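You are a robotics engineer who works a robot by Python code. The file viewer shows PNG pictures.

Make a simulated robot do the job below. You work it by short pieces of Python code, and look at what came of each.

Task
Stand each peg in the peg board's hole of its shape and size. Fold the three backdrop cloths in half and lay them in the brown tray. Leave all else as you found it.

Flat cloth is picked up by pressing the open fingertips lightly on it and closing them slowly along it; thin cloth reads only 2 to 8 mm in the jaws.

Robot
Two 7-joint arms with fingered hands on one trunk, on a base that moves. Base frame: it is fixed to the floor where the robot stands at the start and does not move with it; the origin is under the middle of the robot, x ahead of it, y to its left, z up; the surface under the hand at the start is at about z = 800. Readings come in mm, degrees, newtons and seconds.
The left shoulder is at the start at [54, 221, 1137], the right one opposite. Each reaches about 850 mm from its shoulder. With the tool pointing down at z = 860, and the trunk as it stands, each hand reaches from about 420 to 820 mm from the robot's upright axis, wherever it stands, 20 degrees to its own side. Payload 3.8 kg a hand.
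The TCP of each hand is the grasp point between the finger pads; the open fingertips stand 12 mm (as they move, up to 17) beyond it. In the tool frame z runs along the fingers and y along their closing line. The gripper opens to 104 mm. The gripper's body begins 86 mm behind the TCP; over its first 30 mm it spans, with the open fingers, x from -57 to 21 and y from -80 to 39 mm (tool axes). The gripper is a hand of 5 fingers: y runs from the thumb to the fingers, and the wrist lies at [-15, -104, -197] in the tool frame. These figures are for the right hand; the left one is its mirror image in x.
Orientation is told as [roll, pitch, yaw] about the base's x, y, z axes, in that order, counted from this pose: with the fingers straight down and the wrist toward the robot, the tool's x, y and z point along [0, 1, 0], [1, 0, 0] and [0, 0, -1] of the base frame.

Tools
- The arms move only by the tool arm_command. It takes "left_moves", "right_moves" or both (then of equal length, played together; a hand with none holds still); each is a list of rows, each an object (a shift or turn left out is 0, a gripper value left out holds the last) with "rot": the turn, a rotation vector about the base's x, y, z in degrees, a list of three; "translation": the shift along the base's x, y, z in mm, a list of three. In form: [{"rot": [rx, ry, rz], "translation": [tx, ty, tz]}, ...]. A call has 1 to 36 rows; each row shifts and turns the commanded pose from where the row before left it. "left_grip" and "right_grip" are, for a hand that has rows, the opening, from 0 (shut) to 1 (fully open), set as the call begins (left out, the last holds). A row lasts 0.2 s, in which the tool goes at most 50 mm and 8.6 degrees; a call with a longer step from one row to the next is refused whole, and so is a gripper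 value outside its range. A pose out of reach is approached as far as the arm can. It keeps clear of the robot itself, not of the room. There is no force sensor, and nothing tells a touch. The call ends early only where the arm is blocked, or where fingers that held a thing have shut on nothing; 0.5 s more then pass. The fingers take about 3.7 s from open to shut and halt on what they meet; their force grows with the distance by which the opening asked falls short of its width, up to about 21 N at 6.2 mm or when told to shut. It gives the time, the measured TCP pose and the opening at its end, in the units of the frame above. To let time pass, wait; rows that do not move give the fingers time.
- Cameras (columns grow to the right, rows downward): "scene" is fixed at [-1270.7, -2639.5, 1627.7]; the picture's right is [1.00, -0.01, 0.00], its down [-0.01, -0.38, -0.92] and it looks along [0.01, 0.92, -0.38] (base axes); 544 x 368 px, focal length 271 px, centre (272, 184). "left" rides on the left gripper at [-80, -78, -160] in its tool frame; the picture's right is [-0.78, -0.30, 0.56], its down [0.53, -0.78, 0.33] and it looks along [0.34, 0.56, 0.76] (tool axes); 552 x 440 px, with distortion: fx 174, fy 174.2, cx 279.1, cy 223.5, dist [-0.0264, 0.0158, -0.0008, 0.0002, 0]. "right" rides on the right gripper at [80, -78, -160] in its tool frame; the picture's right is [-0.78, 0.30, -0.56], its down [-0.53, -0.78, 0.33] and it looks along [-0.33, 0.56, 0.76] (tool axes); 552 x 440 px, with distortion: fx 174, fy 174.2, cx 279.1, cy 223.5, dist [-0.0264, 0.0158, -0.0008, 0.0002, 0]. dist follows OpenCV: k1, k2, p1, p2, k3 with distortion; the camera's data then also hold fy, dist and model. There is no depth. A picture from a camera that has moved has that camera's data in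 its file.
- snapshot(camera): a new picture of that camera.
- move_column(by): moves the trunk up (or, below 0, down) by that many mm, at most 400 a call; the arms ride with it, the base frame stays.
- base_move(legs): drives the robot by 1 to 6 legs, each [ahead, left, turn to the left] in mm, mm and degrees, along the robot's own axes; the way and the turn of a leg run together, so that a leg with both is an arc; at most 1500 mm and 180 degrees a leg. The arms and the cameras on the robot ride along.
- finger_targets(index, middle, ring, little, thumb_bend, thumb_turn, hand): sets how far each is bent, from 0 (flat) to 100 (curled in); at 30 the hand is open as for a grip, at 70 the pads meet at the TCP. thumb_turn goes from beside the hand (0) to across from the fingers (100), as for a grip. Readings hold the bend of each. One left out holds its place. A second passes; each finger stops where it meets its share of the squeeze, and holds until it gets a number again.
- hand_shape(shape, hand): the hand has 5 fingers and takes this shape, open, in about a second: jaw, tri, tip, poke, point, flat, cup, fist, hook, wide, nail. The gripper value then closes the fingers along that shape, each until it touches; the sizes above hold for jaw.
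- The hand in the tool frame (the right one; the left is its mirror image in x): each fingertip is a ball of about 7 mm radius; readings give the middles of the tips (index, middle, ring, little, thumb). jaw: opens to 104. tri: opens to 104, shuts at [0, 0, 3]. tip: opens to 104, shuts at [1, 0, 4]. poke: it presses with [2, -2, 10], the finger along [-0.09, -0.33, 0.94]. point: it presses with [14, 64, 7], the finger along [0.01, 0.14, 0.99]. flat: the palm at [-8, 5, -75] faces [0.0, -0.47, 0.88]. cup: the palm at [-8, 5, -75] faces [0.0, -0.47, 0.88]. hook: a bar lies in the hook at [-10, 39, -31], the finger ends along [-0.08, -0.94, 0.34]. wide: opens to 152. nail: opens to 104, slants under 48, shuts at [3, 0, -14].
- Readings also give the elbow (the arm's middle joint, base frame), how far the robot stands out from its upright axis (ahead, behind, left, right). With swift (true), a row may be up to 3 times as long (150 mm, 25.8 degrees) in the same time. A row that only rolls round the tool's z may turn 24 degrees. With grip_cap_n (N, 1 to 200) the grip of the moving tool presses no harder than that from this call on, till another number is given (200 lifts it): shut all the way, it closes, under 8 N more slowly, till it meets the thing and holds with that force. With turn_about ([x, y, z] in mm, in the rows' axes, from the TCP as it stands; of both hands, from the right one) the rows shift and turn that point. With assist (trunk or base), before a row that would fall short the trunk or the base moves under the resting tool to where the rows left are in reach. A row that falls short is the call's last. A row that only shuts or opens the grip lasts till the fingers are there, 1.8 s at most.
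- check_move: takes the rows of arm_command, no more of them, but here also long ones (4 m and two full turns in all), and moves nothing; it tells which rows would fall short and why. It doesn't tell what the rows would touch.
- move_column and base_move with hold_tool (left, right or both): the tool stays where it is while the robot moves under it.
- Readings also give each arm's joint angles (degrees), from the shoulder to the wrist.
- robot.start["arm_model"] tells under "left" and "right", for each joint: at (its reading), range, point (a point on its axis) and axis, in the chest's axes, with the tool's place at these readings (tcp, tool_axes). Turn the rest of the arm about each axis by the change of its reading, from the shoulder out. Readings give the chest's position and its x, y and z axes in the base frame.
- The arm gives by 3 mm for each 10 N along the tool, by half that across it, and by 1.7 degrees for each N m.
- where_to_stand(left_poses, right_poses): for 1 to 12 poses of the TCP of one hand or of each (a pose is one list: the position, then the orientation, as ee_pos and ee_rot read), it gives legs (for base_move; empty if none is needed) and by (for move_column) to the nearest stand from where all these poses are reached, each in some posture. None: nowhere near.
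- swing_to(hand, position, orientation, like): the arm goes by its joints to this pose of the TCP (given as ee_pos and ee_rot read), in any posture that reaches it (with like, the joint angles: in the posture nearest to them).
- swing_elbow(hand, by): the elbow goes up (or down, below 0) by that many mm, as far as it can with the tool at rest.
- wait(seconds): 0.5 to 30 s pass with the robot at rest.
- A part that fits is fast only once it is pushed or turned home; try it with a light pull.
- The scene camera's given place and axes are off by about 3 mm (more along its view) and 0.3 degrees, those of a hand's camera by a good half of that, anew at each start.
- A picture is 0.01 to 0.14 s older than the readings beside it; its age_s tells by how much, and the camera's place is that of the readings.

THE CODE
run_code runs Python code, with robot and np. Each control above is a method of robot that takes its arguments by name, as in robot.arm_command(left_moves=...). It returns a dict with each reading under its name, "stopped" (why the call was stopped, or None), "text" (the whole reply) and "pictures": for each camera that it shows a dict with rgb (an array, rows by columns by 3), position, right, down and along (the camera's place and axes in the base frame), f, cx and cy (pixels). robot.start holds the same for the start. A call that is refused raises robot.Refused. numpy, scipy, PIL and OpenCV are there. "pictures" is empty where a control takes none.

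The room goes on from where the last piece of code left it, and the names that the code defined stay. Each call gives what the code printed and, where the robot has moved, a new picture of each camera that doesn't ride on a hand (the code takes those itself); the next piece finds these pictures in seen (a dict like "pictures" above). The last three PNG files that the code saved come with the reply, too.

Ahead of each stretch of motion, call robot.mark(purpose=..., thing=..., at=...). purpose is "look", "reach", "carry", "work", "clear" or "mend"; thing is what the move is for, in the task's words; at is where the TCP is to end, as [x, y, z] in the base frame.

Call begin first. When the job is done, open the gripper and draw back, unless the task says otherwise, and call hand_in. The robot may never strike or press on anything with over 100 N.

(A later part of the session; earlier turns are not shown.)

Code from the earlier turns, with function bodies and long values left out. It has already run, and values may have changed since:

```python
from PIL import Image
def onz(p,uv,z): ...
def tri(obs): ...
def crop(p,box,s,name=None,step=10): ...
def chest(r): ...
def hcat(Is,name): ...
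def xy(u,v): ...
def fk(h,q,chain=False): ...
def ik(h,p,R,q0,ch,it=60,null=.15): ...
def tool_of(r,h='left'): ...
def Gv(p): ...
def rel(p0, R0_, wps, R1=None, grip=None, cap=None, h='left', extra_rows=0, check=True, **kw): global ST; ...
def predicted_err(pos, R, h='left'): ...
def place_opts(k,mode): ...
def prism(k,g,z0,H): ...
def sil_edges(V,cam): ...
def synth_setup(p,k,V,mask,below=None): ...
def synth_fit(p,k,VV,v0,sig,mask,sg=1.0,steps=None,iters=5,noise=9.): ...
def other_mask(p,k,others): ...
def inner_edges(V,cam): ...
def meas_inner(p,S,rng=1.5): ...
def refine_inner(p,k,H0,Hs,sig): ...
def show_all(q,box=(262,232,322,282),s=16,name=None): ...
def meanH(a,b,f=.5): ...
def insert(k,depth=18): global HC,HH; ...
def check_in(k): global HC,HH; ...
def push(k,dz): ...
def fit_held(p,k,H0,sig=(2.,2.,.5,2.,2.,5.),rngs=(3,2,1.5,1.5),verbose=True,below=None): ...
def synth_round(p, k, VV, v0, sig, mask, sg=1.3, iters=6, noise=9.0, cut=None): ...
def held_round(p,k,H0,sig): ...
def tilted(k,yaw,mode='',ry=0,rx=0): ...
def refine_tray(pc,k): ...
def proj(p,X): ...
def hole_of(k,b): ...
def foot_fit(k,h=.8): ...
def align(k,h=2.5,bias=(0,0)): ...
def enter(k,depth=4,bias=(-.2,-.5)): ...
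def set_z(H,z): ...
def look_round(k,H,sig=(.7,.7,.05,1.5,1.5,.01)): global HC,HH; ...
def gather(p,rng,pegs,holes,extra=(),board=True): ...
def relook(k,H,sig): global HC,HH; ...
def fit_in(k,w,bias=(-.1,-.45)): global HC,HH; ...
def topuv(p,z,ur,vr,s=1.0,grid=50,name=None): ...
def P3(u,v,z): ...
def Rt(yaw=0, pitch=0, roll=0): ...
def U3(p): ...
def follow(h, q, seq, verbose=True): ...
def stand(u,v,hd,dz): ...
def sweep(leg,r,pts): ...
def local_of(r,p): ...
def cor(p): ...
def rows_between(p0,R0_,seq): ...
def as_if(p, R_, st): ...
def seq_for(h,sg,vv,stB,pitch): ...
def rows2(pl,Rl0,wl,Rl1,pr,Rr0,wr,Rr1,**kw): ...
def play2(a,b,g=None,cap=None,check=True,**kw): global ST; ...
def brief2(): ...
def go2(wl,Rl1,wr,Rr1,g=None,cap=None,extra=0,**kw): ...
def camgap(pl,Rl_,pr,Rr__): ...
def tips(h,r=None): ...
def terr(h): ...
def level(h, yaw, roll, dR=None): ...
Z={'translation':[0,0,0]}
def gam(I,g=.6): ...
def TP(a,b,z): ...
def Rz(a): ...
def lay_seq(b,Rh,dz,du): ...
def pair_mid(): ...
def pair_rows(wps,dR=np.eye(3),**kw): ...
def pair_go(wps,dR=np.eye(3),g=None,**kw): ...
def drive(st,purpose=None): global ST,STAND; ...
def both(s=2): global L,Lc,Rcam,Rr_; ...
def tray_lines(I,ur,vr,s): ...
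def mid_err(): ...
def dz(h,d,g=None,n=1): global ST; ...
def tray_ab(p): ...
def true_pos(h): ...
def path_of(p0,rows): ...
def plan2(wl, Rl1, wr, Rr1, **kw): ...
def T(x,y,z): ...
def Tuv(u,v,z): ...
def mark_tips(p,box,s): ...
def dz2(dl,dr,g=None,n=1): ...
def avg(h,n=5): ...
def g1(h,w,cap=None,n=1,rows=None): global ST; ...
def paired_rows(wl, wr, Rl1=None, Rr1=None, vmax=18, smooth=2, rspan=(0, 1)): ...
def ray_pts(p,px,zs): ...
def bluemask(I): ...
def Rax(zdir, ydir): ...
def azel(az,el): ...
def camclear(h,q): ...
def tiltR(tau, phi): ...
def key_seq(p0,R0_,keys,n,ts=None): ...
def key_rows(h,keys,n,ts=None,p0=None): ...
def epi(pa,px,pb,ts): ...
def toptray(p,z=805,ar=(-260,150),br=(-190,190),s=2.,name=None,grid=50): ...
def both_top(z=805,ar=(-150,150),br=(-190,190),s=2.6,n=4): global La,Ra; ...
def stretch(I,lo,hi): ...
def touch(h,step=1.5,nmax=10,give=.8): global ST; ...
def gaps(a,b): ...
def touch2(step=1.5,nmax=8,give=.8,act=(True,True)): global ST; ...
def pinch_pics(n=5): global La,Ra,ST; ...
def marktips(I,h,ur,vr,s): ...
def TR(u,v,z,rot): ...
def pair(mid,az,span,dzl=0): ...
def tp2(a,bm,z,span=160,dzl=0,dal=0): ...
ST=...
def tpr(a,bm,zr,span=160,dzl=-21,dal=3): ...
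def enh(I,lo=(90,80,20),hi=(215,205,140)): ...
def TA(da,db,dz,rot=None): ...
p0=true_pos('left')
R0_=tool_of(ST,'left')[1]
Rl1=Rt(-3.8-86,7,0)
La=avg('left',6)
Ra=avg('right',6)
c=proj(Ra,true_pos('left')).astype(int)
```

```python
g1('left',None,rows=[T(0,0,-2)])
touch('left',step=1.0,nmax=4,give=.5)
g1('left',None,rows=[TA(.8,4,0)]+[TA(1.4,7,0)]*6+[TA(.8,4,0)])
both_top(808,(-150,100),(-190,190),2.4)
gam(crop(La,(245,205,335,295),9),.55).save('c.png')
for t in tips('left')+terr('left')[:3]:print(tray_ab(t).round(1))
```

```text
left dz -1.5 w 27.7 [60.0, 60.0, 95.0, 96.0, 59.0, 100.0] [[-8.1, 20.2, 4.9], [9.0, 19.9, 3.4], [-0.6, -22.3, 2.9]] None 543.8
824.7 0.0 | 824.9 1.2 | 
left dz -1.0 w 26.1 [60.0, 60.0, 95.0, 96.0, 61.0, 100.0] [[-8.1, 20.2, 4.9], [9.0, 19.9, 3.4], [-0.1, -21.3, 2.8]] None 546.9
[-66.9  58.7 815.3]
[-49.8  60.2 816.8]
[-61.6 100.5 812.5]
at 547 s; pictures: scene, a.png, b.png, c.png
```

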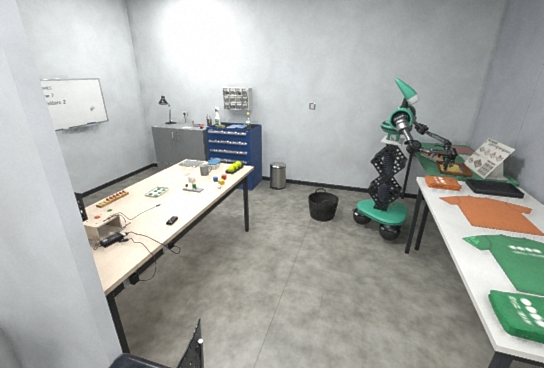

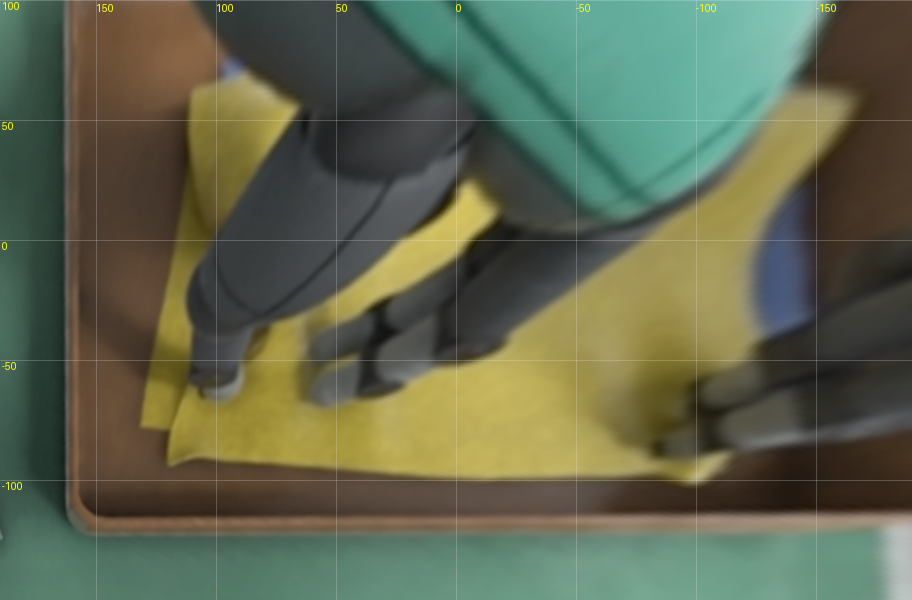

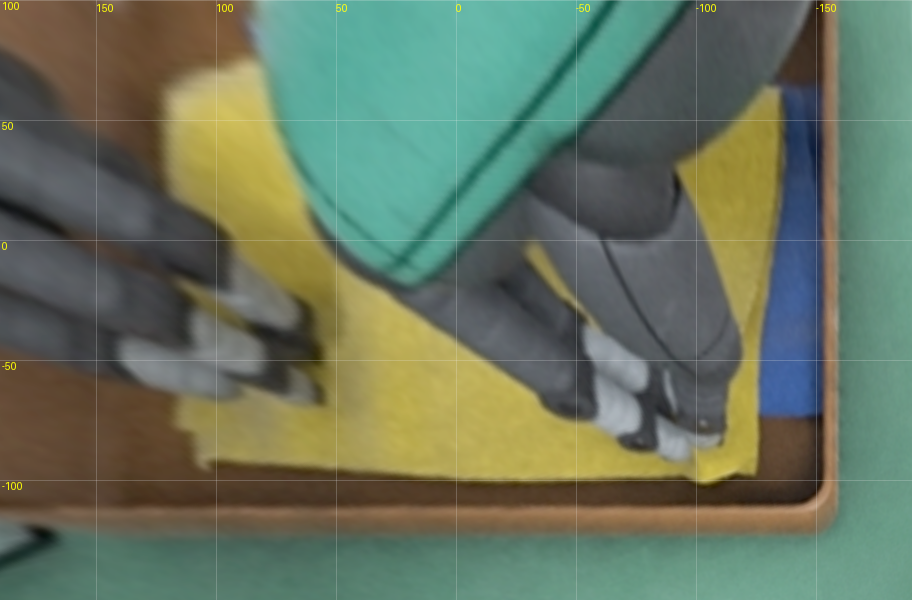

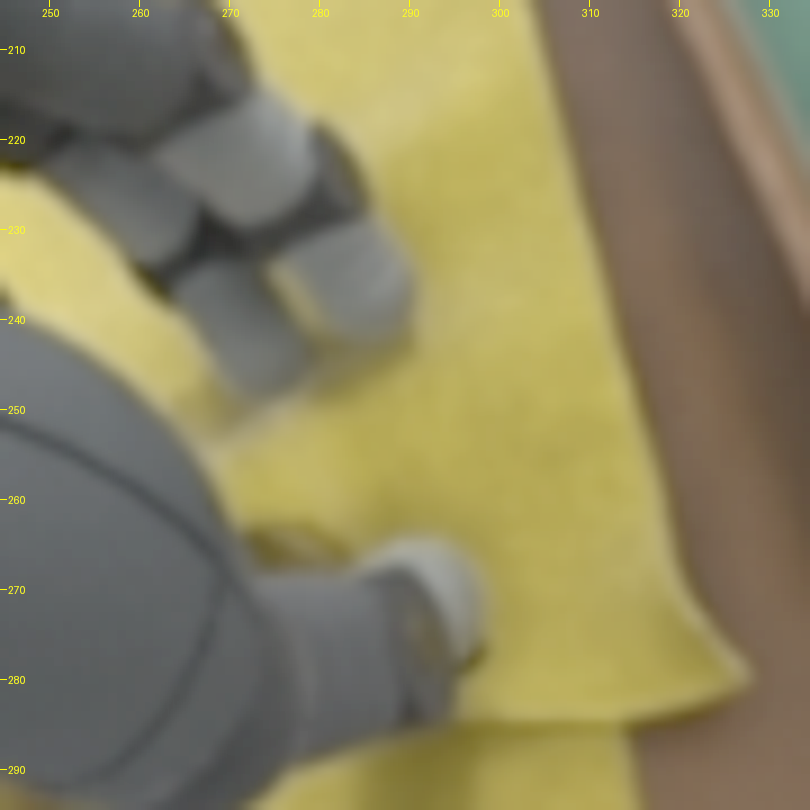

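```python
g1('left',None,rows=[TA(5,2.5,0),TA(5,2.5,0)])
robot.mark(purpose='clear',thing='yellow backdrop cloth',at=[float(v) for v in TP(-90,90,940)])
play2([T(0,0,3),T(0,0,3),T(0,0,3),T(0,0,3),T(0,0,4)],[T(0,0,3),TA(0,-2,2),TA(0,-3,1),TA(0,-2,2),T(0,0,4)],g=(None,24),cap=10,check=False)
both_top(808,(-150,100),(-190,190),2.4)
gam(crop(Ra,(225,215,315,305),8),.6).save('c.png')
```

```text
left dz -0.3 w 26.9 [60.0, 60.0, 95.0, 96.0, 60.0, 100.0] [[-8.1, 20.2, 4.9], [9.0, 19.9, 3.4], [-0.3, -22.0, 2.5]] None 547.8
left uvz [475.5 -77.9 839.5] rpy [0.2, -6.9, -108.8] w 23.0 q [ 49.  39. -67.  88.  88. -48. -47.] elb [ 292.  306. 1083.] bend [60.0, 60.0, 95.0, 96.0, 61.0, 100.0]
right uvz [ 423.2 -271.6  826.7] rpy [0.1, -0.1, 60.5] w 25.4 q [ 36.  40. -44.  84.  84. -72. -70.] elb [  98. -445. 1057.] bend [60.0, 60.0, 95.0, 96.0, 60.0, 100.0]
t 549.3 chest z 1246.0 out [530.0, 380.0, 460.0, 470.0]
at 549 s; pictures: scene, a.png, b.png, c.png
```

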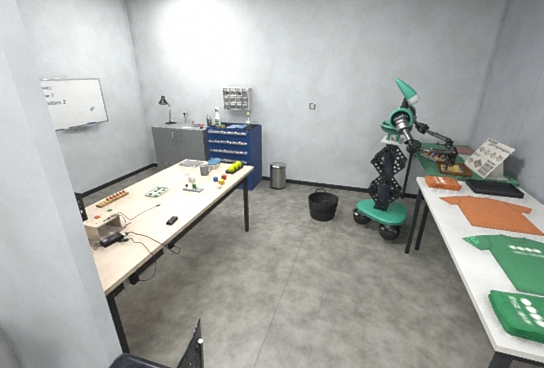

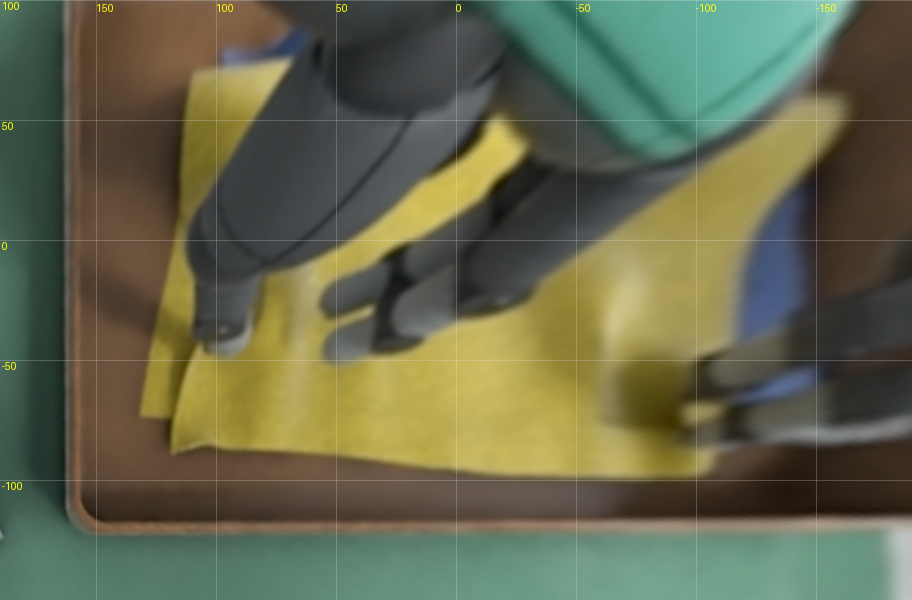

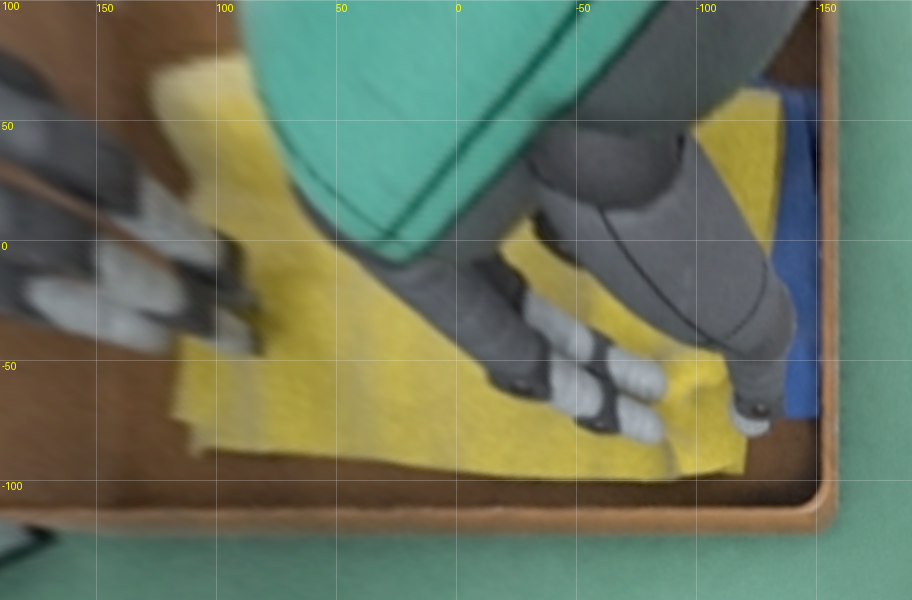

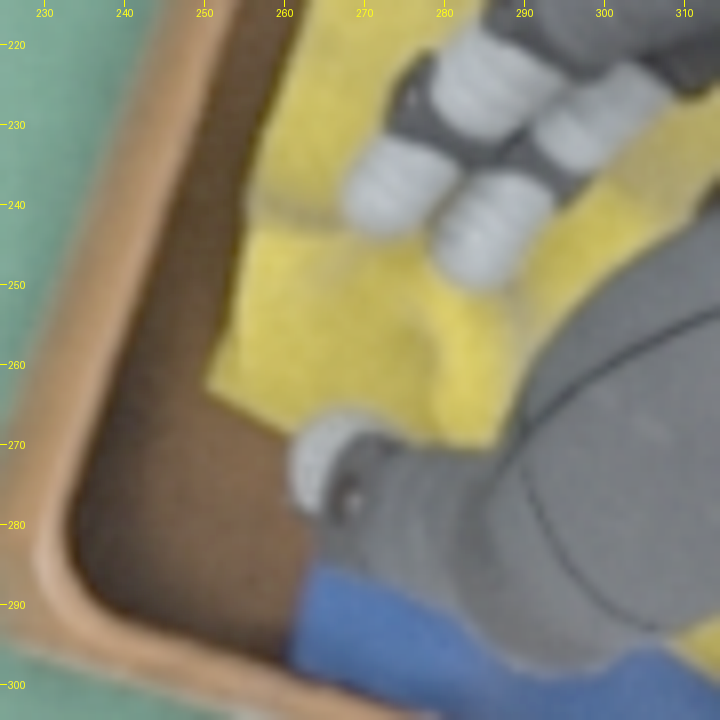

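```python
dzB=(ST['chest position'][2]-1142.8)/1.024;print(dzB,U3(chest(ST)[0]),U3(stand(10,-28,-11.9,dzB)[0]))
qL=np.array(ST['left_joint angles'],float);qR=np.array(ST['right_joint angles'],float)
for st in [(10,390,0),(10,420,0),(10,420,6)]:
    ch=stand(*st,dzB);print(st)
    follow('left',qL,[(P3(530,520,930),Rt(-20),ch),(P3(695,531,817),Rt(0),ch),(P3(560,600,825),Rt(-30),ch),(P3(420,660,825),Rt(-55),ch),(P3(440,600,1000),Rt(-70),ch),(P3(450,530,1180),Rt(-75),ch)])
    follow('right',qR,[(P3(490,270,950),Rt(90),ch),(P3(560,490,815),Rt(128),ch),(P3(500,450,1000),Rt(105),ch),(P3(460,370,1180),Rt(88),ch)])
```

```text
100.78125000000004 [  -5.24  -23.2  1246.  ] [  -5.67  -24.7  1246.  ]
(10, 390, 0)
  left [530. 520. 930.] q [ 51.  46. -58. 106.  43. -64.  34.] e 0.0 elb [ 207.  804. 1107.] mg 38
  left [695. 531. 817.] q [ 61.  11. -61.  38.  35. -44.  32.] e 0.0 elb [ 288.  643. 1102.] mg 34
  left [560. 600. 825.] q [ 43.  46. -56.  85.  58. -44.   0.] e 0.0 elb [ 186.  806. 1087.] mg 59
  left [420. 660. 825.] q [ 22.  71. -46. 104.  89. -40. -40.] e 0.0 elb [  92.  879. 1140.] mg 40
  left [ 440.  600. 1000.] q [ 41.  65. -38. 112.  94. -69. -37.] e 0.0 elb [ 138.  869. 1150.] mg 32
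  left [ 450.  530. 1180.] q [ 85.  55. -57. 105. 107. -82. -24.] e 0.0 elb [ 221.  836. 1232.] mg 33
  right [490. 270. 950.] q [ 57.  43. -57.  90.  94. -74. -55.] e 0.0 elb [ 229.  -13. 1123.] mg 41
  right [560. 490. 815.] q [  82.  -22.  -68.    3.  102.  -86. -146.] e 198.5 elb [ 292.  304. 1207.] mg 1
  right [ 500.  450. 1000.] q [ 165.  -22.  -78.    3.   53. -114. -166.] e 852.2 elb [ 107.  305. 1493.] mg 1
  right [ 460.  370. 1180.] q [ 169.  -22.  -60.    3.   67. -112. -146.] e 662.8 elb [  83.  302. 1501.] mg 1
(10, 420, 0)
  left [530. 520. 930.] q [ 52.  42. -60. 105.  40. -66.  36.] e 0.0 elb [ 220.  816. 1101.] mg 39
  left [695. 531. 817.] q [ 62.   7. -63.  34.  34. -44.  34.] e 0.0 elb [ 292.  651. 1106.] mg 30
  left [560. 600. 825.] q [ 44.  44. -58.  85.  54. -45.   6.] e 0.0 elb [ 196.  825. 1083.] mg 59
  left [420. 660. 825.] q [ 26.  69. -51. 106.  83. -39. -33.] e 0.0 elb [ 102.  905. 1134.] mg 38
  left [ 440.  600. 1000.] q [ 46.  63. -43. 113.  92. -68. -32.] e 0.0 elb [ 153.  892. 1148.] mg 31
  left [ 450.  530. 1180.] q [ 86.  51. -59. 105. 106. -81. -20.] e 0.0 elb [ 236.  853. 1235.] mg 34
  right [490. 270. 950.] q [ 56.  46. -55.  90.  96. -75. -58.] e 0.0 elb [ 219.    4. 1126.] mg 40
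  right [560. 490. 815.] q [  67.   -3.  -70.   38.   92.  -78. -108.] e 82.0 elb [ 298.  242. 1125.] mg 20
  right [ 500.  450. 1000.] q [ 73.  19. -67.  73.  98. -78. -57.] e 0.0 elb [ 305.  127. 1158.] mg 37
  right [ 460.  370. 1180.] q [ 90.  39. -64.  95. 109. -82. -30.] e 0.0 elb [ 277.   35. 1243.] mg 33
(10, 420, 6)
  left [530. 520. 930.] q [ 55.  33. -63.  99.  41. -66.  33.] e 0.0 elb [ 207.  803. 1096.] mg 45
  left [695. 531. 817.] q [ 68.  -5. -75.  19.  46. -37.  30.] e 13.1 elb [ 278.  619. 1126.] mg 17
  left [560. 600. 825.] q [ 50.  36. -63.  79.  56. -45.   1.] e 0.0 elb [ 188.  811. 1081.] mg 59
  left [420. 660. 825.] q [ 33.  59. -53. 101.  80. -46. -36.] e 0.0 elb [  84.  890. 1105.] mg 43
  left [ 440.  600. 1000.] q [ 55.  54. -51. 108.  91. -70. -33.] e 0.0 elb [ 147.  881. 1141.] mg 36
  left [ 450.  530. 1180.] q [ 89.  43. -63.  99. 106. -81. -23.] e 0.0 elb [ 223.  844. 1241.] mg 34
  right [490. 270. 950.] q [ 49.  55. -49.  96.  97. -73. -57.] e 0.0 elb [ 226.   -8. 1130.] mg 42
  right [560. 490. 815.] q [  81.  -22.  -58.    3.   92.  -82. -135.] e 208.7 elb [ 300.  362. 1205.] mg 1
  right [ 500.  450. 1000.] q [ 169.  -22.  -46.    3.   82. -104. -171.] e 877.8 elb [  87.  335. 1504.] mg 1
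  right [ 460.  370. 1180.] q [ 169.  -22.  -36.    3.   82. -106. -171.] e 787.4 elb [  85.  332. 1506.] mg 1
at 549 s; pictures: none, as the robot has not moved
```

```python
def drag_model(path,L=260.,phi0=0.):
    # path of the pinch point; returns turn (deg, clockwise) along it
    th=np.radians(50.-phi0);out=[];p=np.array(path[0],float)
    for q in path[1:]:
        q=np.array(q,float);n=int(np.linalg.norm(q-p)/5)+1
        for i in range(n):
            d=(q-p)/n;th-=(-np.sin(th)*d[0]+np.cos(th)*d[1])/L
            out.append((p+d*(i+1),50-np.degrees(th)))
        p=q
    return out
def corners(p,phi):
    ds=azel(-phi,0)[:2];dl=azel(90-phi,0)[:2];NR=p-22*ds-22*dl
    return [NR,NR+232*ds,NR+232*ds+319*dl,NR+319*dl]
for path in [[(695,531),(400,620)],[(695,531),(480,540),(390,640)],[(695,531),(440,520),(380,620)],[(695,531),(430,520),(400,660)]]:
    o=drag_model(path,245)
    print(path,'phi',round(o[-1][1]),[c.round() for c in corners(*o[-1])]);print('   FR',[corners(*x)[1].round().tolist() for x in o[::12]])
# swivel range of the left arm
def swivel(h,p,R,q0,ch,n=14):
    out=[]
    for sg in(1,-1):
        q,_,_,_=ik(h,p,R,q0,ch)
        Np=None
        for i in range(n):
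            pp,RR,pts,ax=fk(h,q,True);J=np.r_[np.cross(ax,pp-pts).T,200*ax.T];N=np.linalg.svd(J)[2][-1]
            if Np is None:N=N*sg*np.sign(N[2])
            elif N@Np<0:N=-N
            Np=N;q,e,el,mg=ik(h,p,R,q+N*8,ch,it=12,null=0)
            if mg<3 or e>1:break
            out.append((sg*(i+1),q.round(),U3(el).round(),round(mg)))
    return sorted(out,key=lambda x:x[0])
ch=stand(10,390,0,dzB)
for x in swivel('left',P3(400,630,825),Rt(-65),np.array([22,71,-46,104,89,-40,-40.]),ch)[::2]:print(x)
```

```text
[(695, 531), (400, 620)] phi 46 [array([369., 620.]), array([531., 454.]), array([759., 677.]), array([597., 843.])]
   FR [[900.0, 507.0], [833.0, 481.0], [760.0, 463.0], [685.0, 453.0], [610.0, 451.0], [537.0, 454.0]]
[(695, 531), (480, 540), (390, 640)] phi 55 [array([359., 645.]), array([492., 455.]), array([754., 637.]), array([621., 828.])]
   FR [[900.0, 506.0], [834.0, 472.0], [764.0, 446.0], [693.0, 426.0], [623.0, 421.0], [552.0, 435.0]]
[(695, 531), (440, 520), (380, 620)] phi 55 [array([349., 625.]), array([483., 436.]), array([744., 619.]), array([610., 809.])]
   FR [[900.0, 506.0], [834.0, 470.0], [766.0, 441.0], [697.0, 418.0], [628.0, 400.0], [565.0, 406.0], [499.0, 428.0]]
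[(695, 531), (430, 520), (400, 660)] phi 63 [array([370., 670.]), array([474., 462.]), array([760., 605.]), array([656., 813.])]
   FR [[900.0, 506.0], [834.0, 470.0], [766.0, 441.0], [696.0, 418.0], [628.0, 400.0], [573.0, 405.0], [521.0, 432.0]]
(-14, array([  87.,   71., -122.,  106.,  112.,  -25.,  -54.]), array([ 149.,  880., 1216.]), 25)
(-12, array([  78.,   73., -111.,  106.,  108.,  -28.,  -52.]), array([ 140.,  882., 1204.]), 36)
(-10, array([ 68.,  74., -99., 106., 104., -31., -50.]), array([ 132.,  883., 1192.]), 38)
(-8, array([ 57.,  74., -87., 106., 101., -33., -49.]), array([ 124.,  883., 1181.]), 38)
(-6, array([ 47.,  73., -76., 106.,  98., -36., -49.]), array([ 117.,  882., 1169.]), 38)
(-4, array([ 37.,  72., -64., 106.,  95., -39., -48.]), array([ 109.,  881., 1156.]), 38)
(-2, array([ 27.,  70., -52., 106.,  92., -42., -48.]), array([ 100.,  878., 1141.]), 38)
(1, array([ 14.,  65., -35., 106.,  86., -48., -48.]), array([  84.,  868., 1112.]), 38)
(3, array([  7.,  59., -25., 106.,  82., -54., -49.]), array([  71.,  855., 1086.]), 38)
(5, array([  2.,  52., -15., 106.,  76., -62., -50.]), array([  59.,  835., 1056.]), 38)
(7, array([ -1.,  43.,  -8., 106.,  70., -69., -53.]), array([  49.,  806., 1025.]), 38)
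(9, array([ -1.,  33.,  -1., 106.,  64., -77., -56.]), array([ 43., 770., 997.]), 38)
(11, array([ -1.,  23.,   5., 106.,  57., -85., -61.]), array([ 43., 729., 976.]), 30)
(13, array([  0.,  14.,  11., 106.,  49., -92., -66.]), array([ 49., 686., 961.]), 23)
at 549 s; pictures: none, as the robot has not moved
```

```python
for st in [(-20,370,15),(-10,390,20),(0,360,22),(-10,400,25)]:
    ch=stand(*st,dzB);print(st)
    follow('left',np.array([40,55,-55,95,75,-45,-20.]),[(P3(420,645,825),Rt(-58),ch),(P3(470,640,1000),Rt(-60),ch),(P3(440,580,1190),Rt(-55),ch)])
    follow('right',qR,[(P3(450,300,950),Rt(100),ch),(P3(500,506,812),Rt(118),ch),(P3(530,490,1000),Rt(112),ch),(P3(480,425,1190),Rt(105),ch)])
```

```text
(-20, 370, 15)
  left [420. 645. 825.] q [ 42.  41. -51.  82.  83. -59. -53.] e 0.0 elb [  57.  799. 1070.] mg 56
  left [ 470.  640. 1000.] q [ 65.  40. -55.  81.  91. -74. -44.] e 0.0 elb [ 113.  809. 1145.] mg 41
  left [ 440.  580. 1190.] q [ 91.  41. -64.  91. 102. -80. -19.] e 0.0 elb [ 130.  818. 1250.] mg 35
  right [450. 300. 950.] q [ 46.  58. -48. 102.  97. -72. -54.] e 0.0 elb [ 249.  -32. 1131.] mg 42
  right [500. 506. 812.] q [ 61.   4. -60.  33.  89. -72. -88.] e 0.0 elb [ 307.  235. 1102.] mg 27
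  right [ 530.  490. 1000.] q [ 75.  17. -62.  56.  96. -81. -65.] e 0.0 elb [ 343.  175. 1168.] mg 34
  right [ 480.  425. 1190.] q [ 92.  35. -65.  81. 111. -87. -41.] e 0.0 elb [ 343.   86. 1253.] mg 28
(-10, 390, 20)
  left [420. 645. 825.] q [ 45.  35. -55.  81.  80. -60. -51.] e 0.0 elb [  57.  805. 1065.] mg 55
  left [ 470.  640. 1000.] q [ 67.  33. -59.  80.  90. -73. -42.] e 0.0 elb [ 115.  817. 1145.] mg 42
  left [ 440.  580. 1190.] q [ 92.  33. -65.  89. 101. -79. -18.] e 0.0 elb [ 132.  825. 1253.] mg 36
  right [450. 300. 950.] q [ 32.  70. -36. 110. 101. -68. -55.] e 0.0 elb [ 252.  -35. 1153.] mg 34
  right [500. 506. 812.] q [ 54.  20. -58.  55.  88. -71. -79.] e 0.0 elb [ 329.  198. 1078.] mg 43
  right [ 530.  490. 1000.] q [ 71.  31. -61.  71.  98. -80. -59.] e 0.0 elb [ 366.  155. 1157.] mg 35
  right [ 480.  425. 1190.] q [ 91.  48. -63.  91. 113. -87. -38.] e 0.0 elb [ 359.   78. 1248.] mg 28
(0, 360, 22)
  left [420. 645. 825.] q [ 45.  35. -54.  78.  83. -62. -56.] e 0.0 elb [  53.  778. 1067.] mg 53
  left [ 470.  640. 1000.] q [ 68.  33. -59.  78.  92. -75. -47.] e 0.0 elb [ 110.  792. 1147.] mg 40
  left [ 440.  580. 1190.] q [ 92.  35. -65.  89. 103. -80. -22.] e 0.0 elb [ 122.  804. 1252.] mg 35
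  right [450. 300. 950.] q [ 31.  70. -37. 113.  99. -65. -50.] e 0.0 elb [ 276.  -56. 1152.] mg 31
  right [500. 506. 812.] q [ 54.  19. -58.  56.  87. -69. -76.] e 0.0 elb [ 344.  183. 1075.] mg 42
  right [ 530.  490. 1000.] q [ 70.  30. -61.  73.  96. -78. -56.] e 0.0 elb [ 383.  141. 1154.] mg 37
  right [ 480.  425. 1190.] q [ 90.  47. -63.  93. 111. -85. -33.] e 0.0 elb [ 381.   65. 1247.] mg 30
(-10, 400, 25)
  left [420. 645. 825.] q [ 48.  27. -59.  76.  79. -61. -53.] e 0.0 elb [  55.  796. 1063.] mg 50
  left [ 470.  640. 1000.] q [ 70.  24. -62.  74.  90. -73. -44.] e 0.0 elb [ 113.  808. 1149.] mg 42
  left [ 440.  580. 1190.] q [ 93.  25. -66.  84. 100. -79. -20.] e 0.0 elb [ 126.  817. 1256.] mg 36
  right [450. 300. 950.] q [ 14.  82. -23. 114. 110. -59. -59.] e 0.0 elb [ 259.  -36. 1200.] mg 30
  right [500. 506. 812.] q [ 48.  29. -53.  65.  87. -71. -76.] e 0.0 elb [ 339.  186. 1069.] mg 44
  right [ 530.  490. 1000.] q [ 67.  41. -58.  79.  98. -79. -57.] e 0.0 elb [ 377.  146. 1153.] mg 36
  right [ 480.  425. 1190.] q [ 88.  57. -60.  97. 114. -87. -36.] e 0.0 elb [ 366.   76. 1243.] mg 28
at 549 s; pictures: none, as the robot has not moved
```

```python
for st,dz_ in [((-5,385,14),0),((-5,385,14),-60),((-15,385,18),-60),((0,375,10),20)]:
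    ch=stand(*st,dz_);print(st,dz_)
    follow('left',np.array([55,40,-60,100,40,-60,30.]),[(P3(560,520,900),Rt(0),ch),(P3(695,531,817),Rt(0),ch),(P3(500,550,825),Rt(-30),ch),(P3(420,645,825),Rt(-58),ch),(P3(470,640,1000),Rt(-60),ch)])
    follow('right',qR,[(P3(450,300,950),Rt(100),ch),(P3(500,506,812),Rt(118),ch),(P3(530,490,1000),Rt(112),ch)])
```

```text
(-5, 385, 14) 0
  left [560. 520. 900.] q [ 80.  24. -73.  92.  44. -75.  52.] e 0.0 elb [ 226.  767. 1054.] mg 40
  left [695. 531. 817.] q [ 81.  -5. -72.  29.  50. -50.  25.] e 0.0 elb [ 274.  625. 1060.] mg 18
  left [500. 550. 825.] q [ 65.  38. -68. 101.  56. -58.  15.] e 0.0 elb [ 158.  817. 1010.] mg 43
  left [420. 645. 825.] q [ 56.  57. -57. 106.  88. -60. -35.] e 0.0 elb [  75.  871. 1027.] mg 38
  left [ 470.  640. 1000.] q [ 82.  49. -59.  96. 100. -78. -31.] e 0.0 elb [ 143.  859. 1092.] mg 37
  right [450. 300. 950.] q [ 59.  67. -43. 115. 107. -78. -45.] e 0.0 elb [ 274.  -42. 1070.] mg 29
  right [500. 506. 812.] q [ 70.  23. -66.  72.  94. -75. -65.] e 0.0 elb [ 363.  159. 1012.] mg 40
  right [ 530.  490. 1000.] q [ 90.  26. -65.  73. 105. -85. -52.] e 0.0 elb [ 388.  149. 1107.] mg 30
(-5, 385, 14) -60
  left [560. 520. 900.] q [ 94.  26. -77.  97.  54. -79.  55.] e 0.0 elb [ 246.  783. 1042.] mg 36
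  left [695. 531. 817.] q [ 89.   4. -75.  48.  52. -59.  33.] e 0.0 elb [ 288.  676. 1015.] mg 27
  left [500. 550. 825.] q [ 78.  42. -70. 108.  62. -63.  20.] e 0.0 elb [177. 838. 985.] mg 36
  left [420. 645. 825.] q [ 68.  62. -59. 113.  93. -63. -30.] e 0.0 elb [ 84. 888. 996.] mg 31
  left [ 470.  640. 1000.] q [ 95.  50. -60.  96. 105. -81. -26.] e 0.0 elb [ 159.  867. 1062.] mg 34
  right [450. 300. 950.] q [ 71.  69. -42. 117. 113. -83. -39.] e 0.0 elb [ 293.  -41. 1027.] mg 27
  right [500. 506. 812.] q [ 79.  27. -68.  81.  99. -76. -57.] e 0.0 elb [388. 143. 977.] mg 39
  right [ 530.  490. 1000.] q [100.  27. -65.  75. 110. -88. -47.] e 0.0 elb [ 405.  149. 1077.] mg 27
(-15, 385, 18) -60
  left [560. 520. 900.] q [ 94.  19. -77.  90.  54. -77.  52.] e 0.0 elb [ 230.  768. 1041.] mg 38
  left [695. 531. 817.] q [ 92. -11. -74.  27.  56. -54.  23.] e 0.0 elb [ 271.  624. 1031.] mg 12
  left [500. 550. 825.] q [ 79.  34. -71. 101.  63. -63.  17.] e 0.0 elb [166. 825. 982.] mg 43
  left [420. 645. 825.] q [ 71.  53. -61. 107.  92. -66. -31.] e 0.0 elb [ 80. 878. 985.] mg 37
  left [ 470.  640. 1000.] q [ 97.  42. -63.  90. 104. -82. -29.] e 0.0 elb [ 152.  855. 1066.] mg 33
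  right [450. 300. 950.] q [ 63.  74. -34. 118. 114. -83. -41.] e 0.0 elb [ 288.  -40. 1032.] mg 26
  right [500. 506. 812.] q [ 77.  33. -65.  83.  99. -76. -57.] e 0.0 elb [389. 143. 976.] mg 39
  right [ 530.  490. 1000.] q [100.  32. -65.  77. 110. -88. -46.] e 0.0 elb [ 407.  149. 1075.] mg 27
(0, 375, 10) 20
  left [560. 520. 900.] q [ 74.  31. -71.  96.  42. -75.  52.] e 0.0 elb [ 226.  768. 1060.] mg 40
  left [695. 531. 817.] q [ 76.   5. -69.  39.  45. -51.  29.] e 0.0 elb [ 280.  644. 1059.] mg 28
  left [500. 550. 825.] q [ 59.  45. -65. 103.  54. -56.  15.] e 0.0 elb [ 156.  815. 1025.] mg 41
  left [420. 645. 825.] q [ 48.  63. -54. 107.  90. -56. -38.] e 0.0 elb [  74.  866. 1053.] mg 37
  left [ 470.  640. 1000.] q [ 74.  56. -53.  99.  99. -77. -32.] e 0.0 elb [ 139.  856. 1100.] mg 38
  right [450. 300. 950.] q [ 63.  59. -51. 111. 103. -77. -45.] e 0.0 elb [ 273.  -44. 1077.] mg 33
  right [500. 506. 812.] q [ 69.  13. -68.  62.  93. -74. -70.] e 0.0 elb [ 347.  172. 1030.] mg 36
  right [ 530.  490. 1000.] q [ 88.  17. -66.  66. 103. -84. -55.] e 0.0 elb [ 375.  155. 1122.] mg 31
at 549 s; pictures: none, as the robot has not moved
```

```python
robot.mark(purpose='clear',thing='yellow backdrop cloth',at=[float(v) for v in P3(560,-5,945)])
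pl,Rl0=tool_of(ST,'left');pr,Rr0=tool_of(ST,'right')
go2([pl+np.array([0,0,60.]),P3(560,-5,945)],Rt(-14,0,0),[pr+np.array([0,0,60.]),P3(410,-290,960)],Rt(74,0,0),g=(50,50),cap=20,vmax=25,rspan=(.2,1))
both_top(808,(-150,150),(-190,190),2.4)
sc=robot.snapshot(camera='scene')['pictures']['scene'];crop(sc,(420,120,490,185),11).save('c.png')
```

```text
left uvz [560.2  -5.5 945.2] rpy [0.0, 0.0, -32.7] w 48.0 q [ 55.  42. -61. 105.  35. -75.  54.] elb [ 302.  321. 1112.] bend [50.0, 50.0, 95.0, 96.0, 52.0, 100.0]
right uvz [ 410.5 -289.9  959.5] rpy [0.0, 0.1, 55.9] w 48.4 q [ 41.  50. -38. 100.  90. -80. -53.] elb [  86. -484. 1101.] bend [51.0, 51.0, 95.0, 96.0, 53.0, 100.0]
t 552.9 chest z 1246.4 out [600.0, 380.0, 480.0, 510.0]
at 553 s; pictures: scene, a.png, b.png, c.png
```

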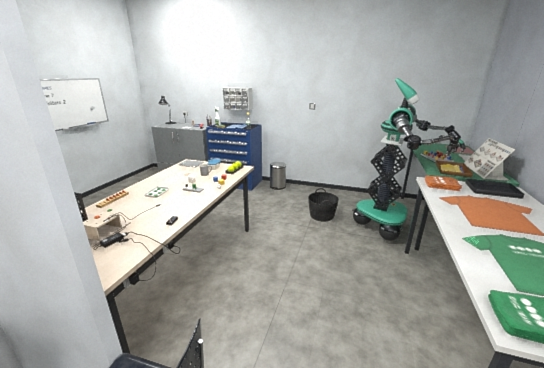

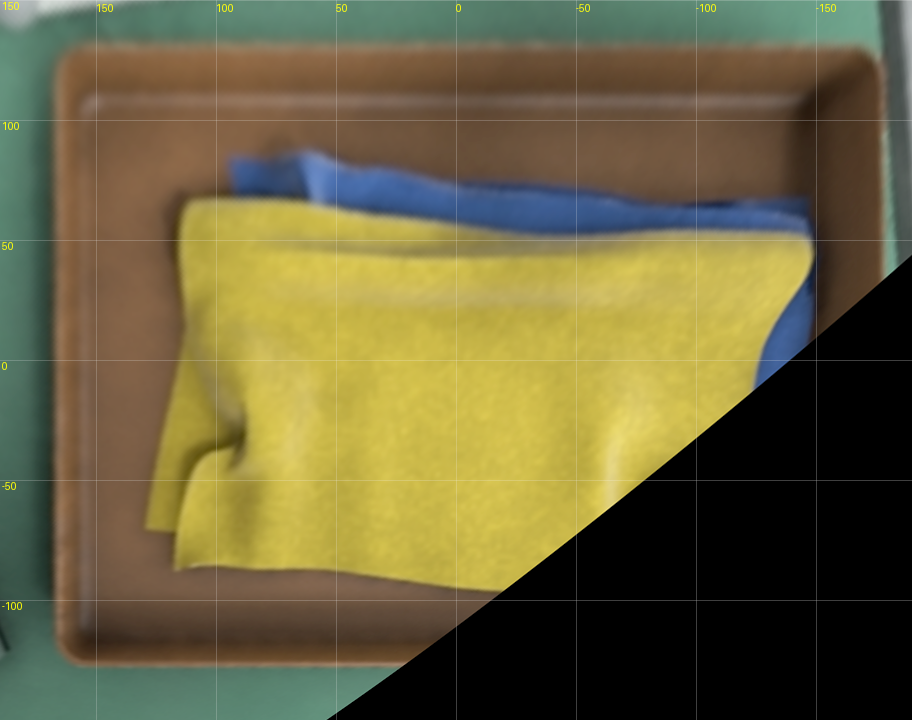

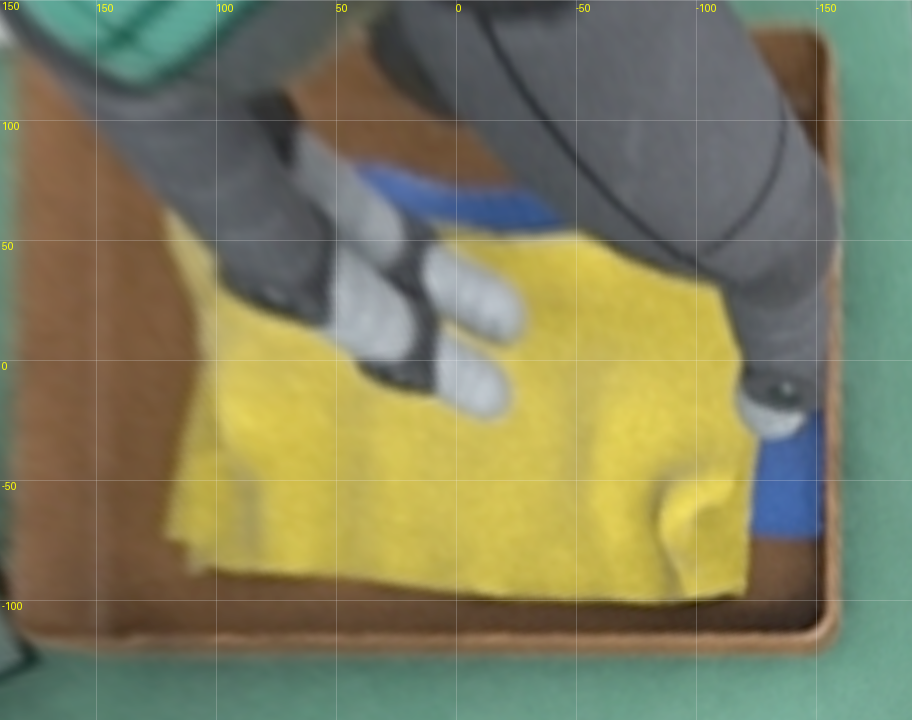

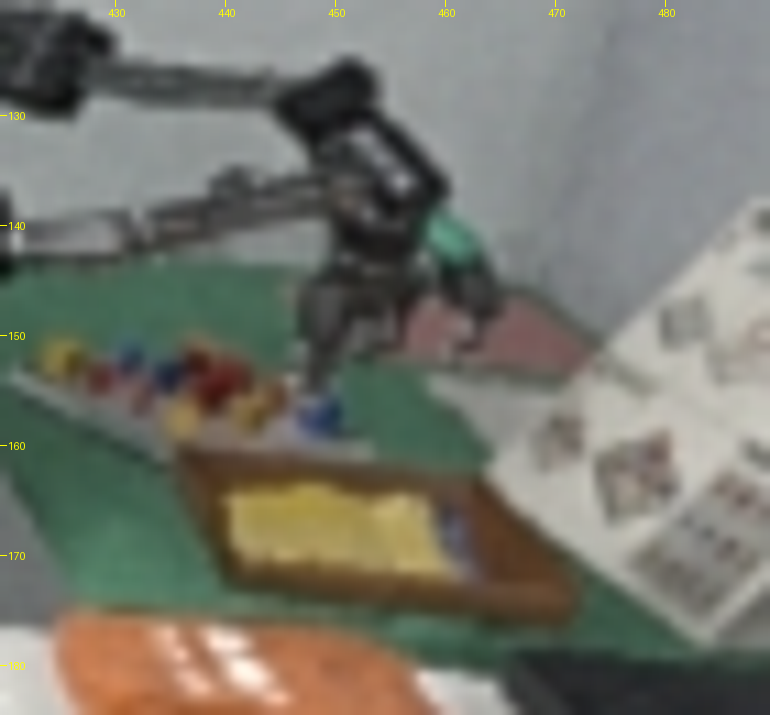

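```python
robot.mark(purpose='reach',thing='red backdrop cloth',at=[float(v) for v in P3(545,520,945)])
drive((10,385,0))
La=avg('left',5);Ra=avg('right',4)
gam(topuv(La,800,(560,960),(400,900),2,grid=50),.8).save('a.png')
hcat([gam(Image.fromarray(La['rgb']),.8),gam(Image.fromarray(Ra['rgb']),.8)],'b.png')
```

```text
stand [ 10. 387.] -0.1 None
left uvz [544.1 523.3 944.8] rpy [0.0, 0.0, -21.0] w 48.0 q [ 55.  42. -61. 105.  35. -75.  54.] elb [ 226.  789. 1112.] bend [50.0, 50.0, 95.0, 96.0, 52.0, 100.0]
right uvz [455.3 214.4 959.3] rpy [0.1, 0.2, 67.2] w 48.4 q [ 41.  50. -38. 101.  90. -80. -53.] elb [ 177.  -45. 1101.] bend [51.0, 51.0, 95.0, 96.0, 53.0, 100.0]
t 556.3 chest z 1246.5 out [600.0, 360.0, 480.0, 510.0]
at 556 s; pictures: scene, a.png, b.png
```

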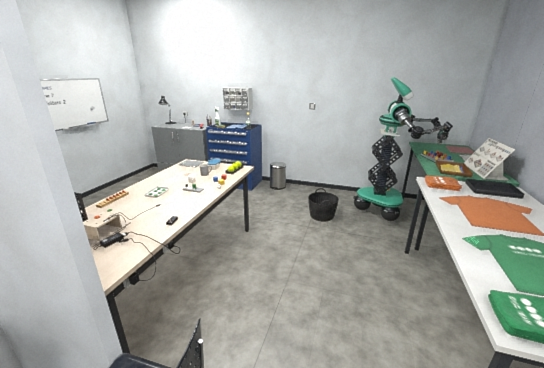

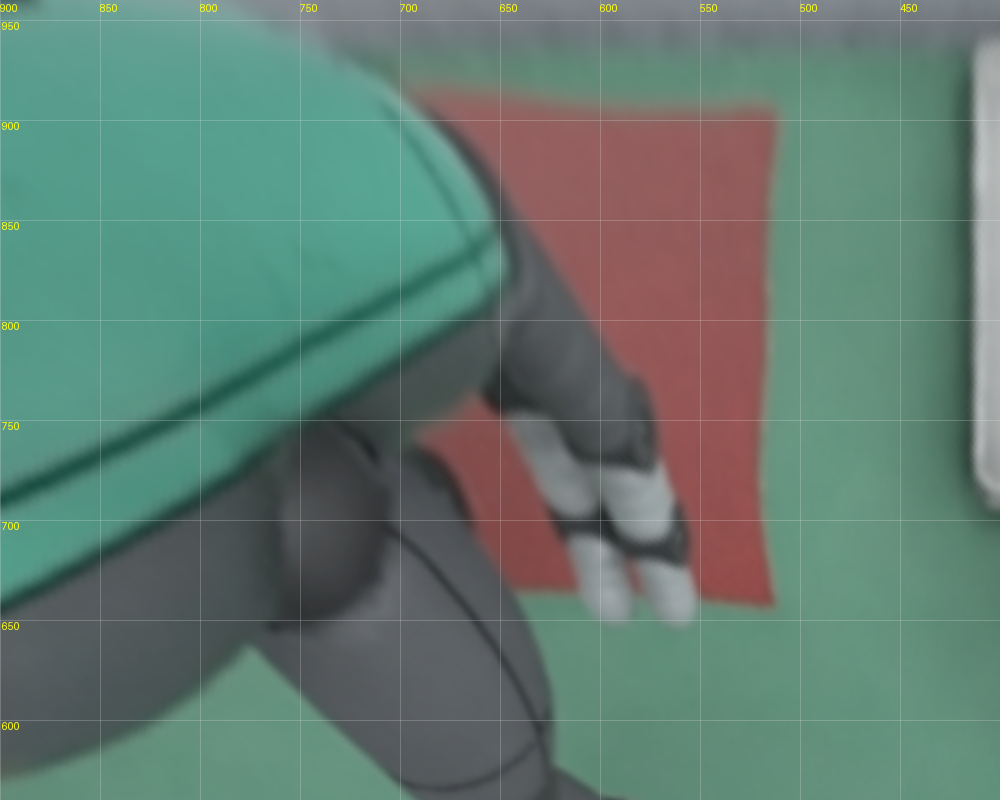

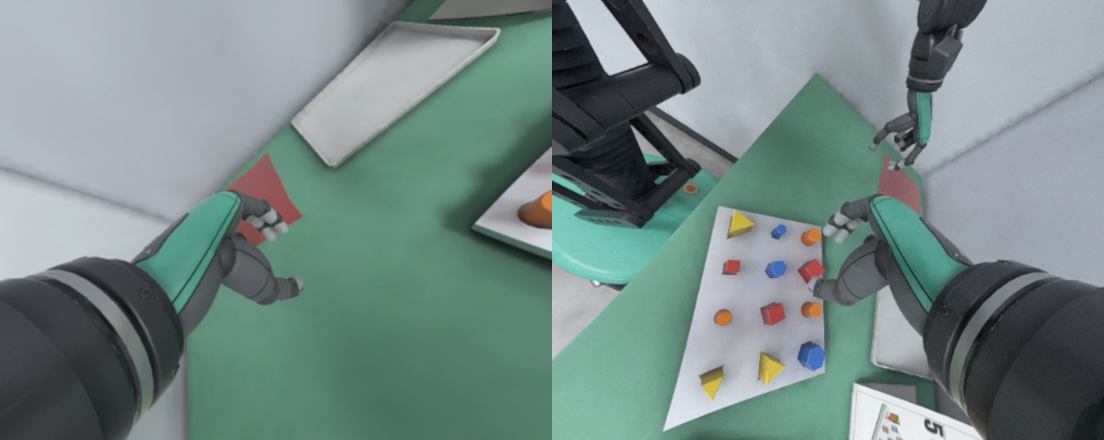

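```python
def level_R(h,p,yaw,true_pitch=0.35):
    R_=Rt(yaw,0,0);e=predicted_err(p,R_,h)[0];y=R_[:,1]
    dp=e[3]*y[1]-e[4]*y[0];return Rt(yaw,true_pitch-dp,0),e,dp
pt=P3(696,539,818);Rl1,e,dp=level_R('left',pt,3);print(e,dp)
tgt=pt-e[:3]
robot.mark(purpose='reach',thing='red backdrop cloth, near-right corner',at=[float(v) for v in tgt])
pl,Rl0=tool_of(ST,'left')
rel(pl,Rl0,[tgt+np.r_[xy(-8,0),30.],tgt],Rl1,grip=50,cap=20,h='left',vmax=25,rspan=(0,.8),blend=25)
La=avg('left',5)
marktips(gam(topuv(La,800,(630,770),(470,610),6,grid=10),.8),'left',(630,770),(470,610),6).save('a.png')
print(ST['left_fingertips'])
```

```text
[-5.24  1.16 -8.37  0.28  0.61 -0.09] -0.6678216395162927
t 559.0 left [836.5, 285.0, 826.9] [0.0, -0.9, -15.9] w 48.0 q [61.6, 12.2, -61.5, 39.0, 33.3, -45.4, 36.1] elb [482.0, 520.1, 1104.9] chest z 1246.7  
left [728.4 530.8 815.1]
left [727.  548.8 814.4]
left [662.8 537.1 814.4]
[[-8.3, 32.3, 3.9], [9.7, 31.7, 4.5], [24.8, -6.7, -54.8], [36.1, -7.8, -62.6], [1.2, -33.0, 3.5]]
at 559 s; pictures: scene, a.png
```

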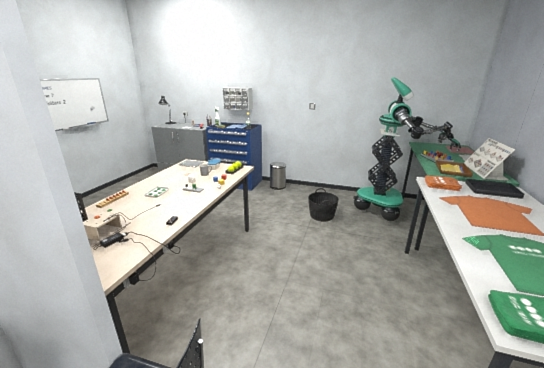

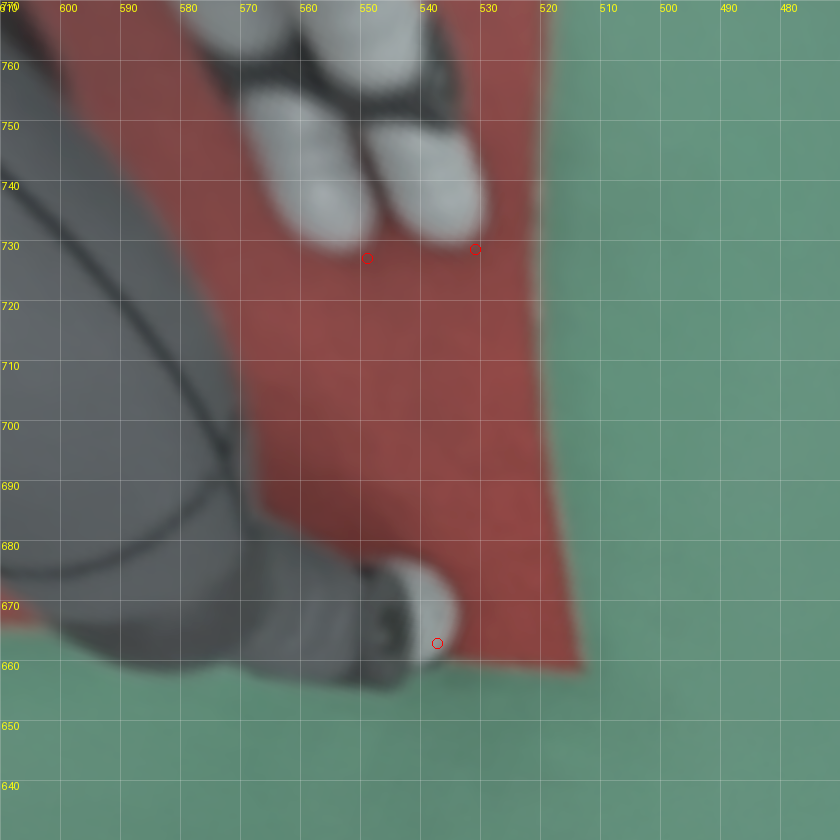

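```python
g1('left',None,rows=[Tuv(3,0,-5)])
touch('left',step=1.1,nmax=7,give=1.5)
print(ST['left_fingertips'],ST['left_ee_rot'])
```

```text
left dz -5.2 w 48.0 [50.0, 50.0, 95.0, 96.0, 52.0, 100.0] [[-8.3, 32.3, 3.9], [9.7, 31.7, 4.5], [1.2, -33.0, 3.5]] None 559.8
821.3 0.7 | 819.6 0.1 | 819.4 1.0 | 818.1 0.8 | 817.8 1.6 | 
[[-8.3, 32.3, 3.9], [9.7, 31.7, 4.5], [24.8, -6.7, -54.8], [36.1, -7.8, -62.6], [1.2, -33.0, 3.5]] [0.0, -1.0, -15.8]
at 563 s; pictures: scene
```

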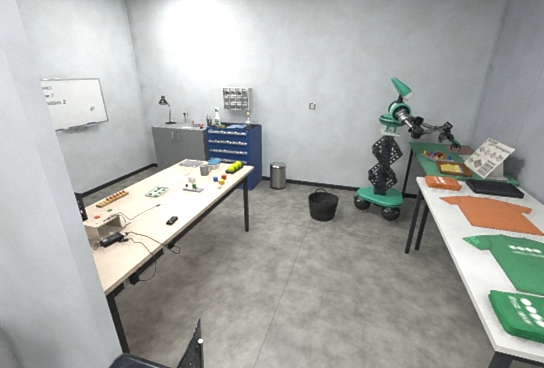

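```python
g1('left',None,rows=[T(0,0,-.9)])
g1('left',7,cap=20,n=3)
La=avg('left',6)
gam(crop(La,(245,205,335,295),9),.55).save('a.png')
marktips(gam(topuv(La,800,(630,770),(470,610),5,grid=10),.8),'left',(630,770),(470,610),5).save('b.png')
```

```text
left dz -0.1 w 48.0 [50.0, 51.0, 95.0, 96.0, 52.0, 100.0] [[-8.3, 32.3, 3.9], [9.7, 31.7, 4.5], [1.2, -33.0, 3.5]] None 563.0
left dz -0.6 w 8.2 [69.0, 70.0, 100.0, 100.0, 68.0, 100.0] [[-7.3, 9.5, 3.6], [9.6, 7.4, 2.1], [-0.4, -5.2, 0.2]] None 564.7
left [709.3 531.3 805.3]
left [706.3 548.1 806.8]
left [694.2 537.4 808.5]
at 565 s; pictures: scene, a.png, b.png
```

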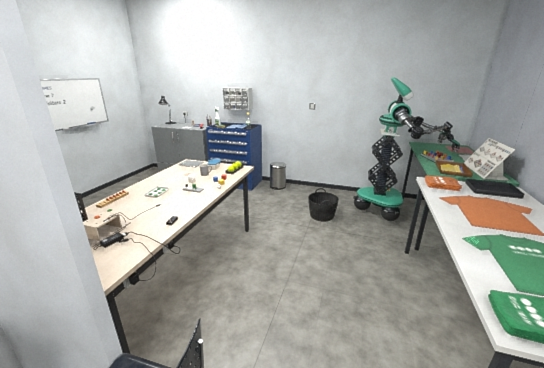

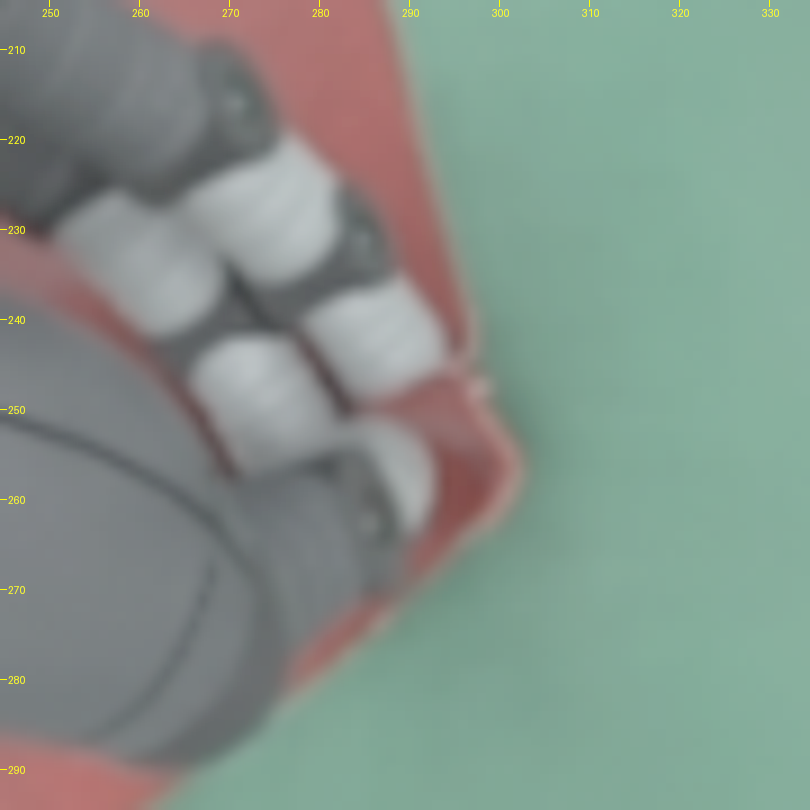

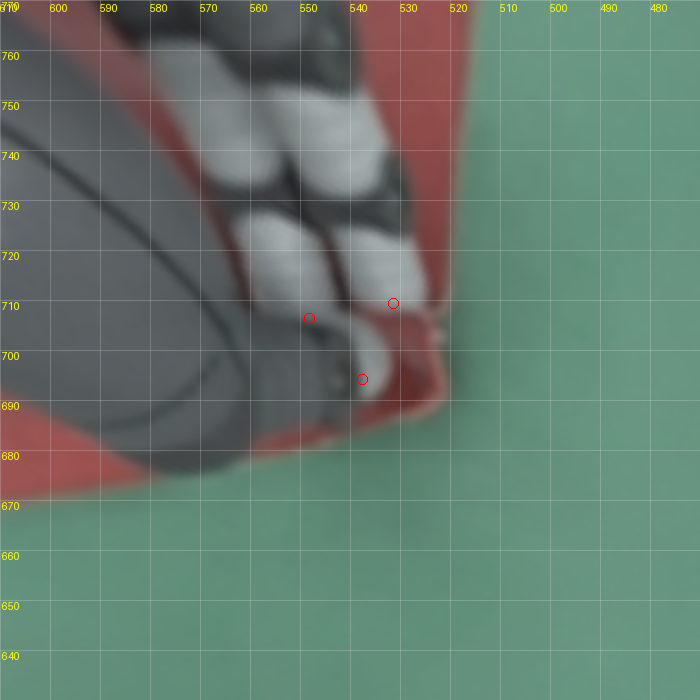

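```python
La=avg('left',10);Ra=avg('right',6)
stretch(crop(La,(275,230,315,280),18),np.array([60,40,40]),np.array([190,170,170])).save('a.png')
gam(topuv(La,800,(620,950),(420,700),2.6,grid=50),.8).save('b.png')
c=proj(Ra,true_pos('left')).astype(int);print(c);gam(crop(Ra,(c[0]-25,c[1]-25,c[0]+25,c[1]+35),14),.6).save('c.png')
```

```text
[334 207]
at 565 s; pictures: a.png, b.png, c.png
```

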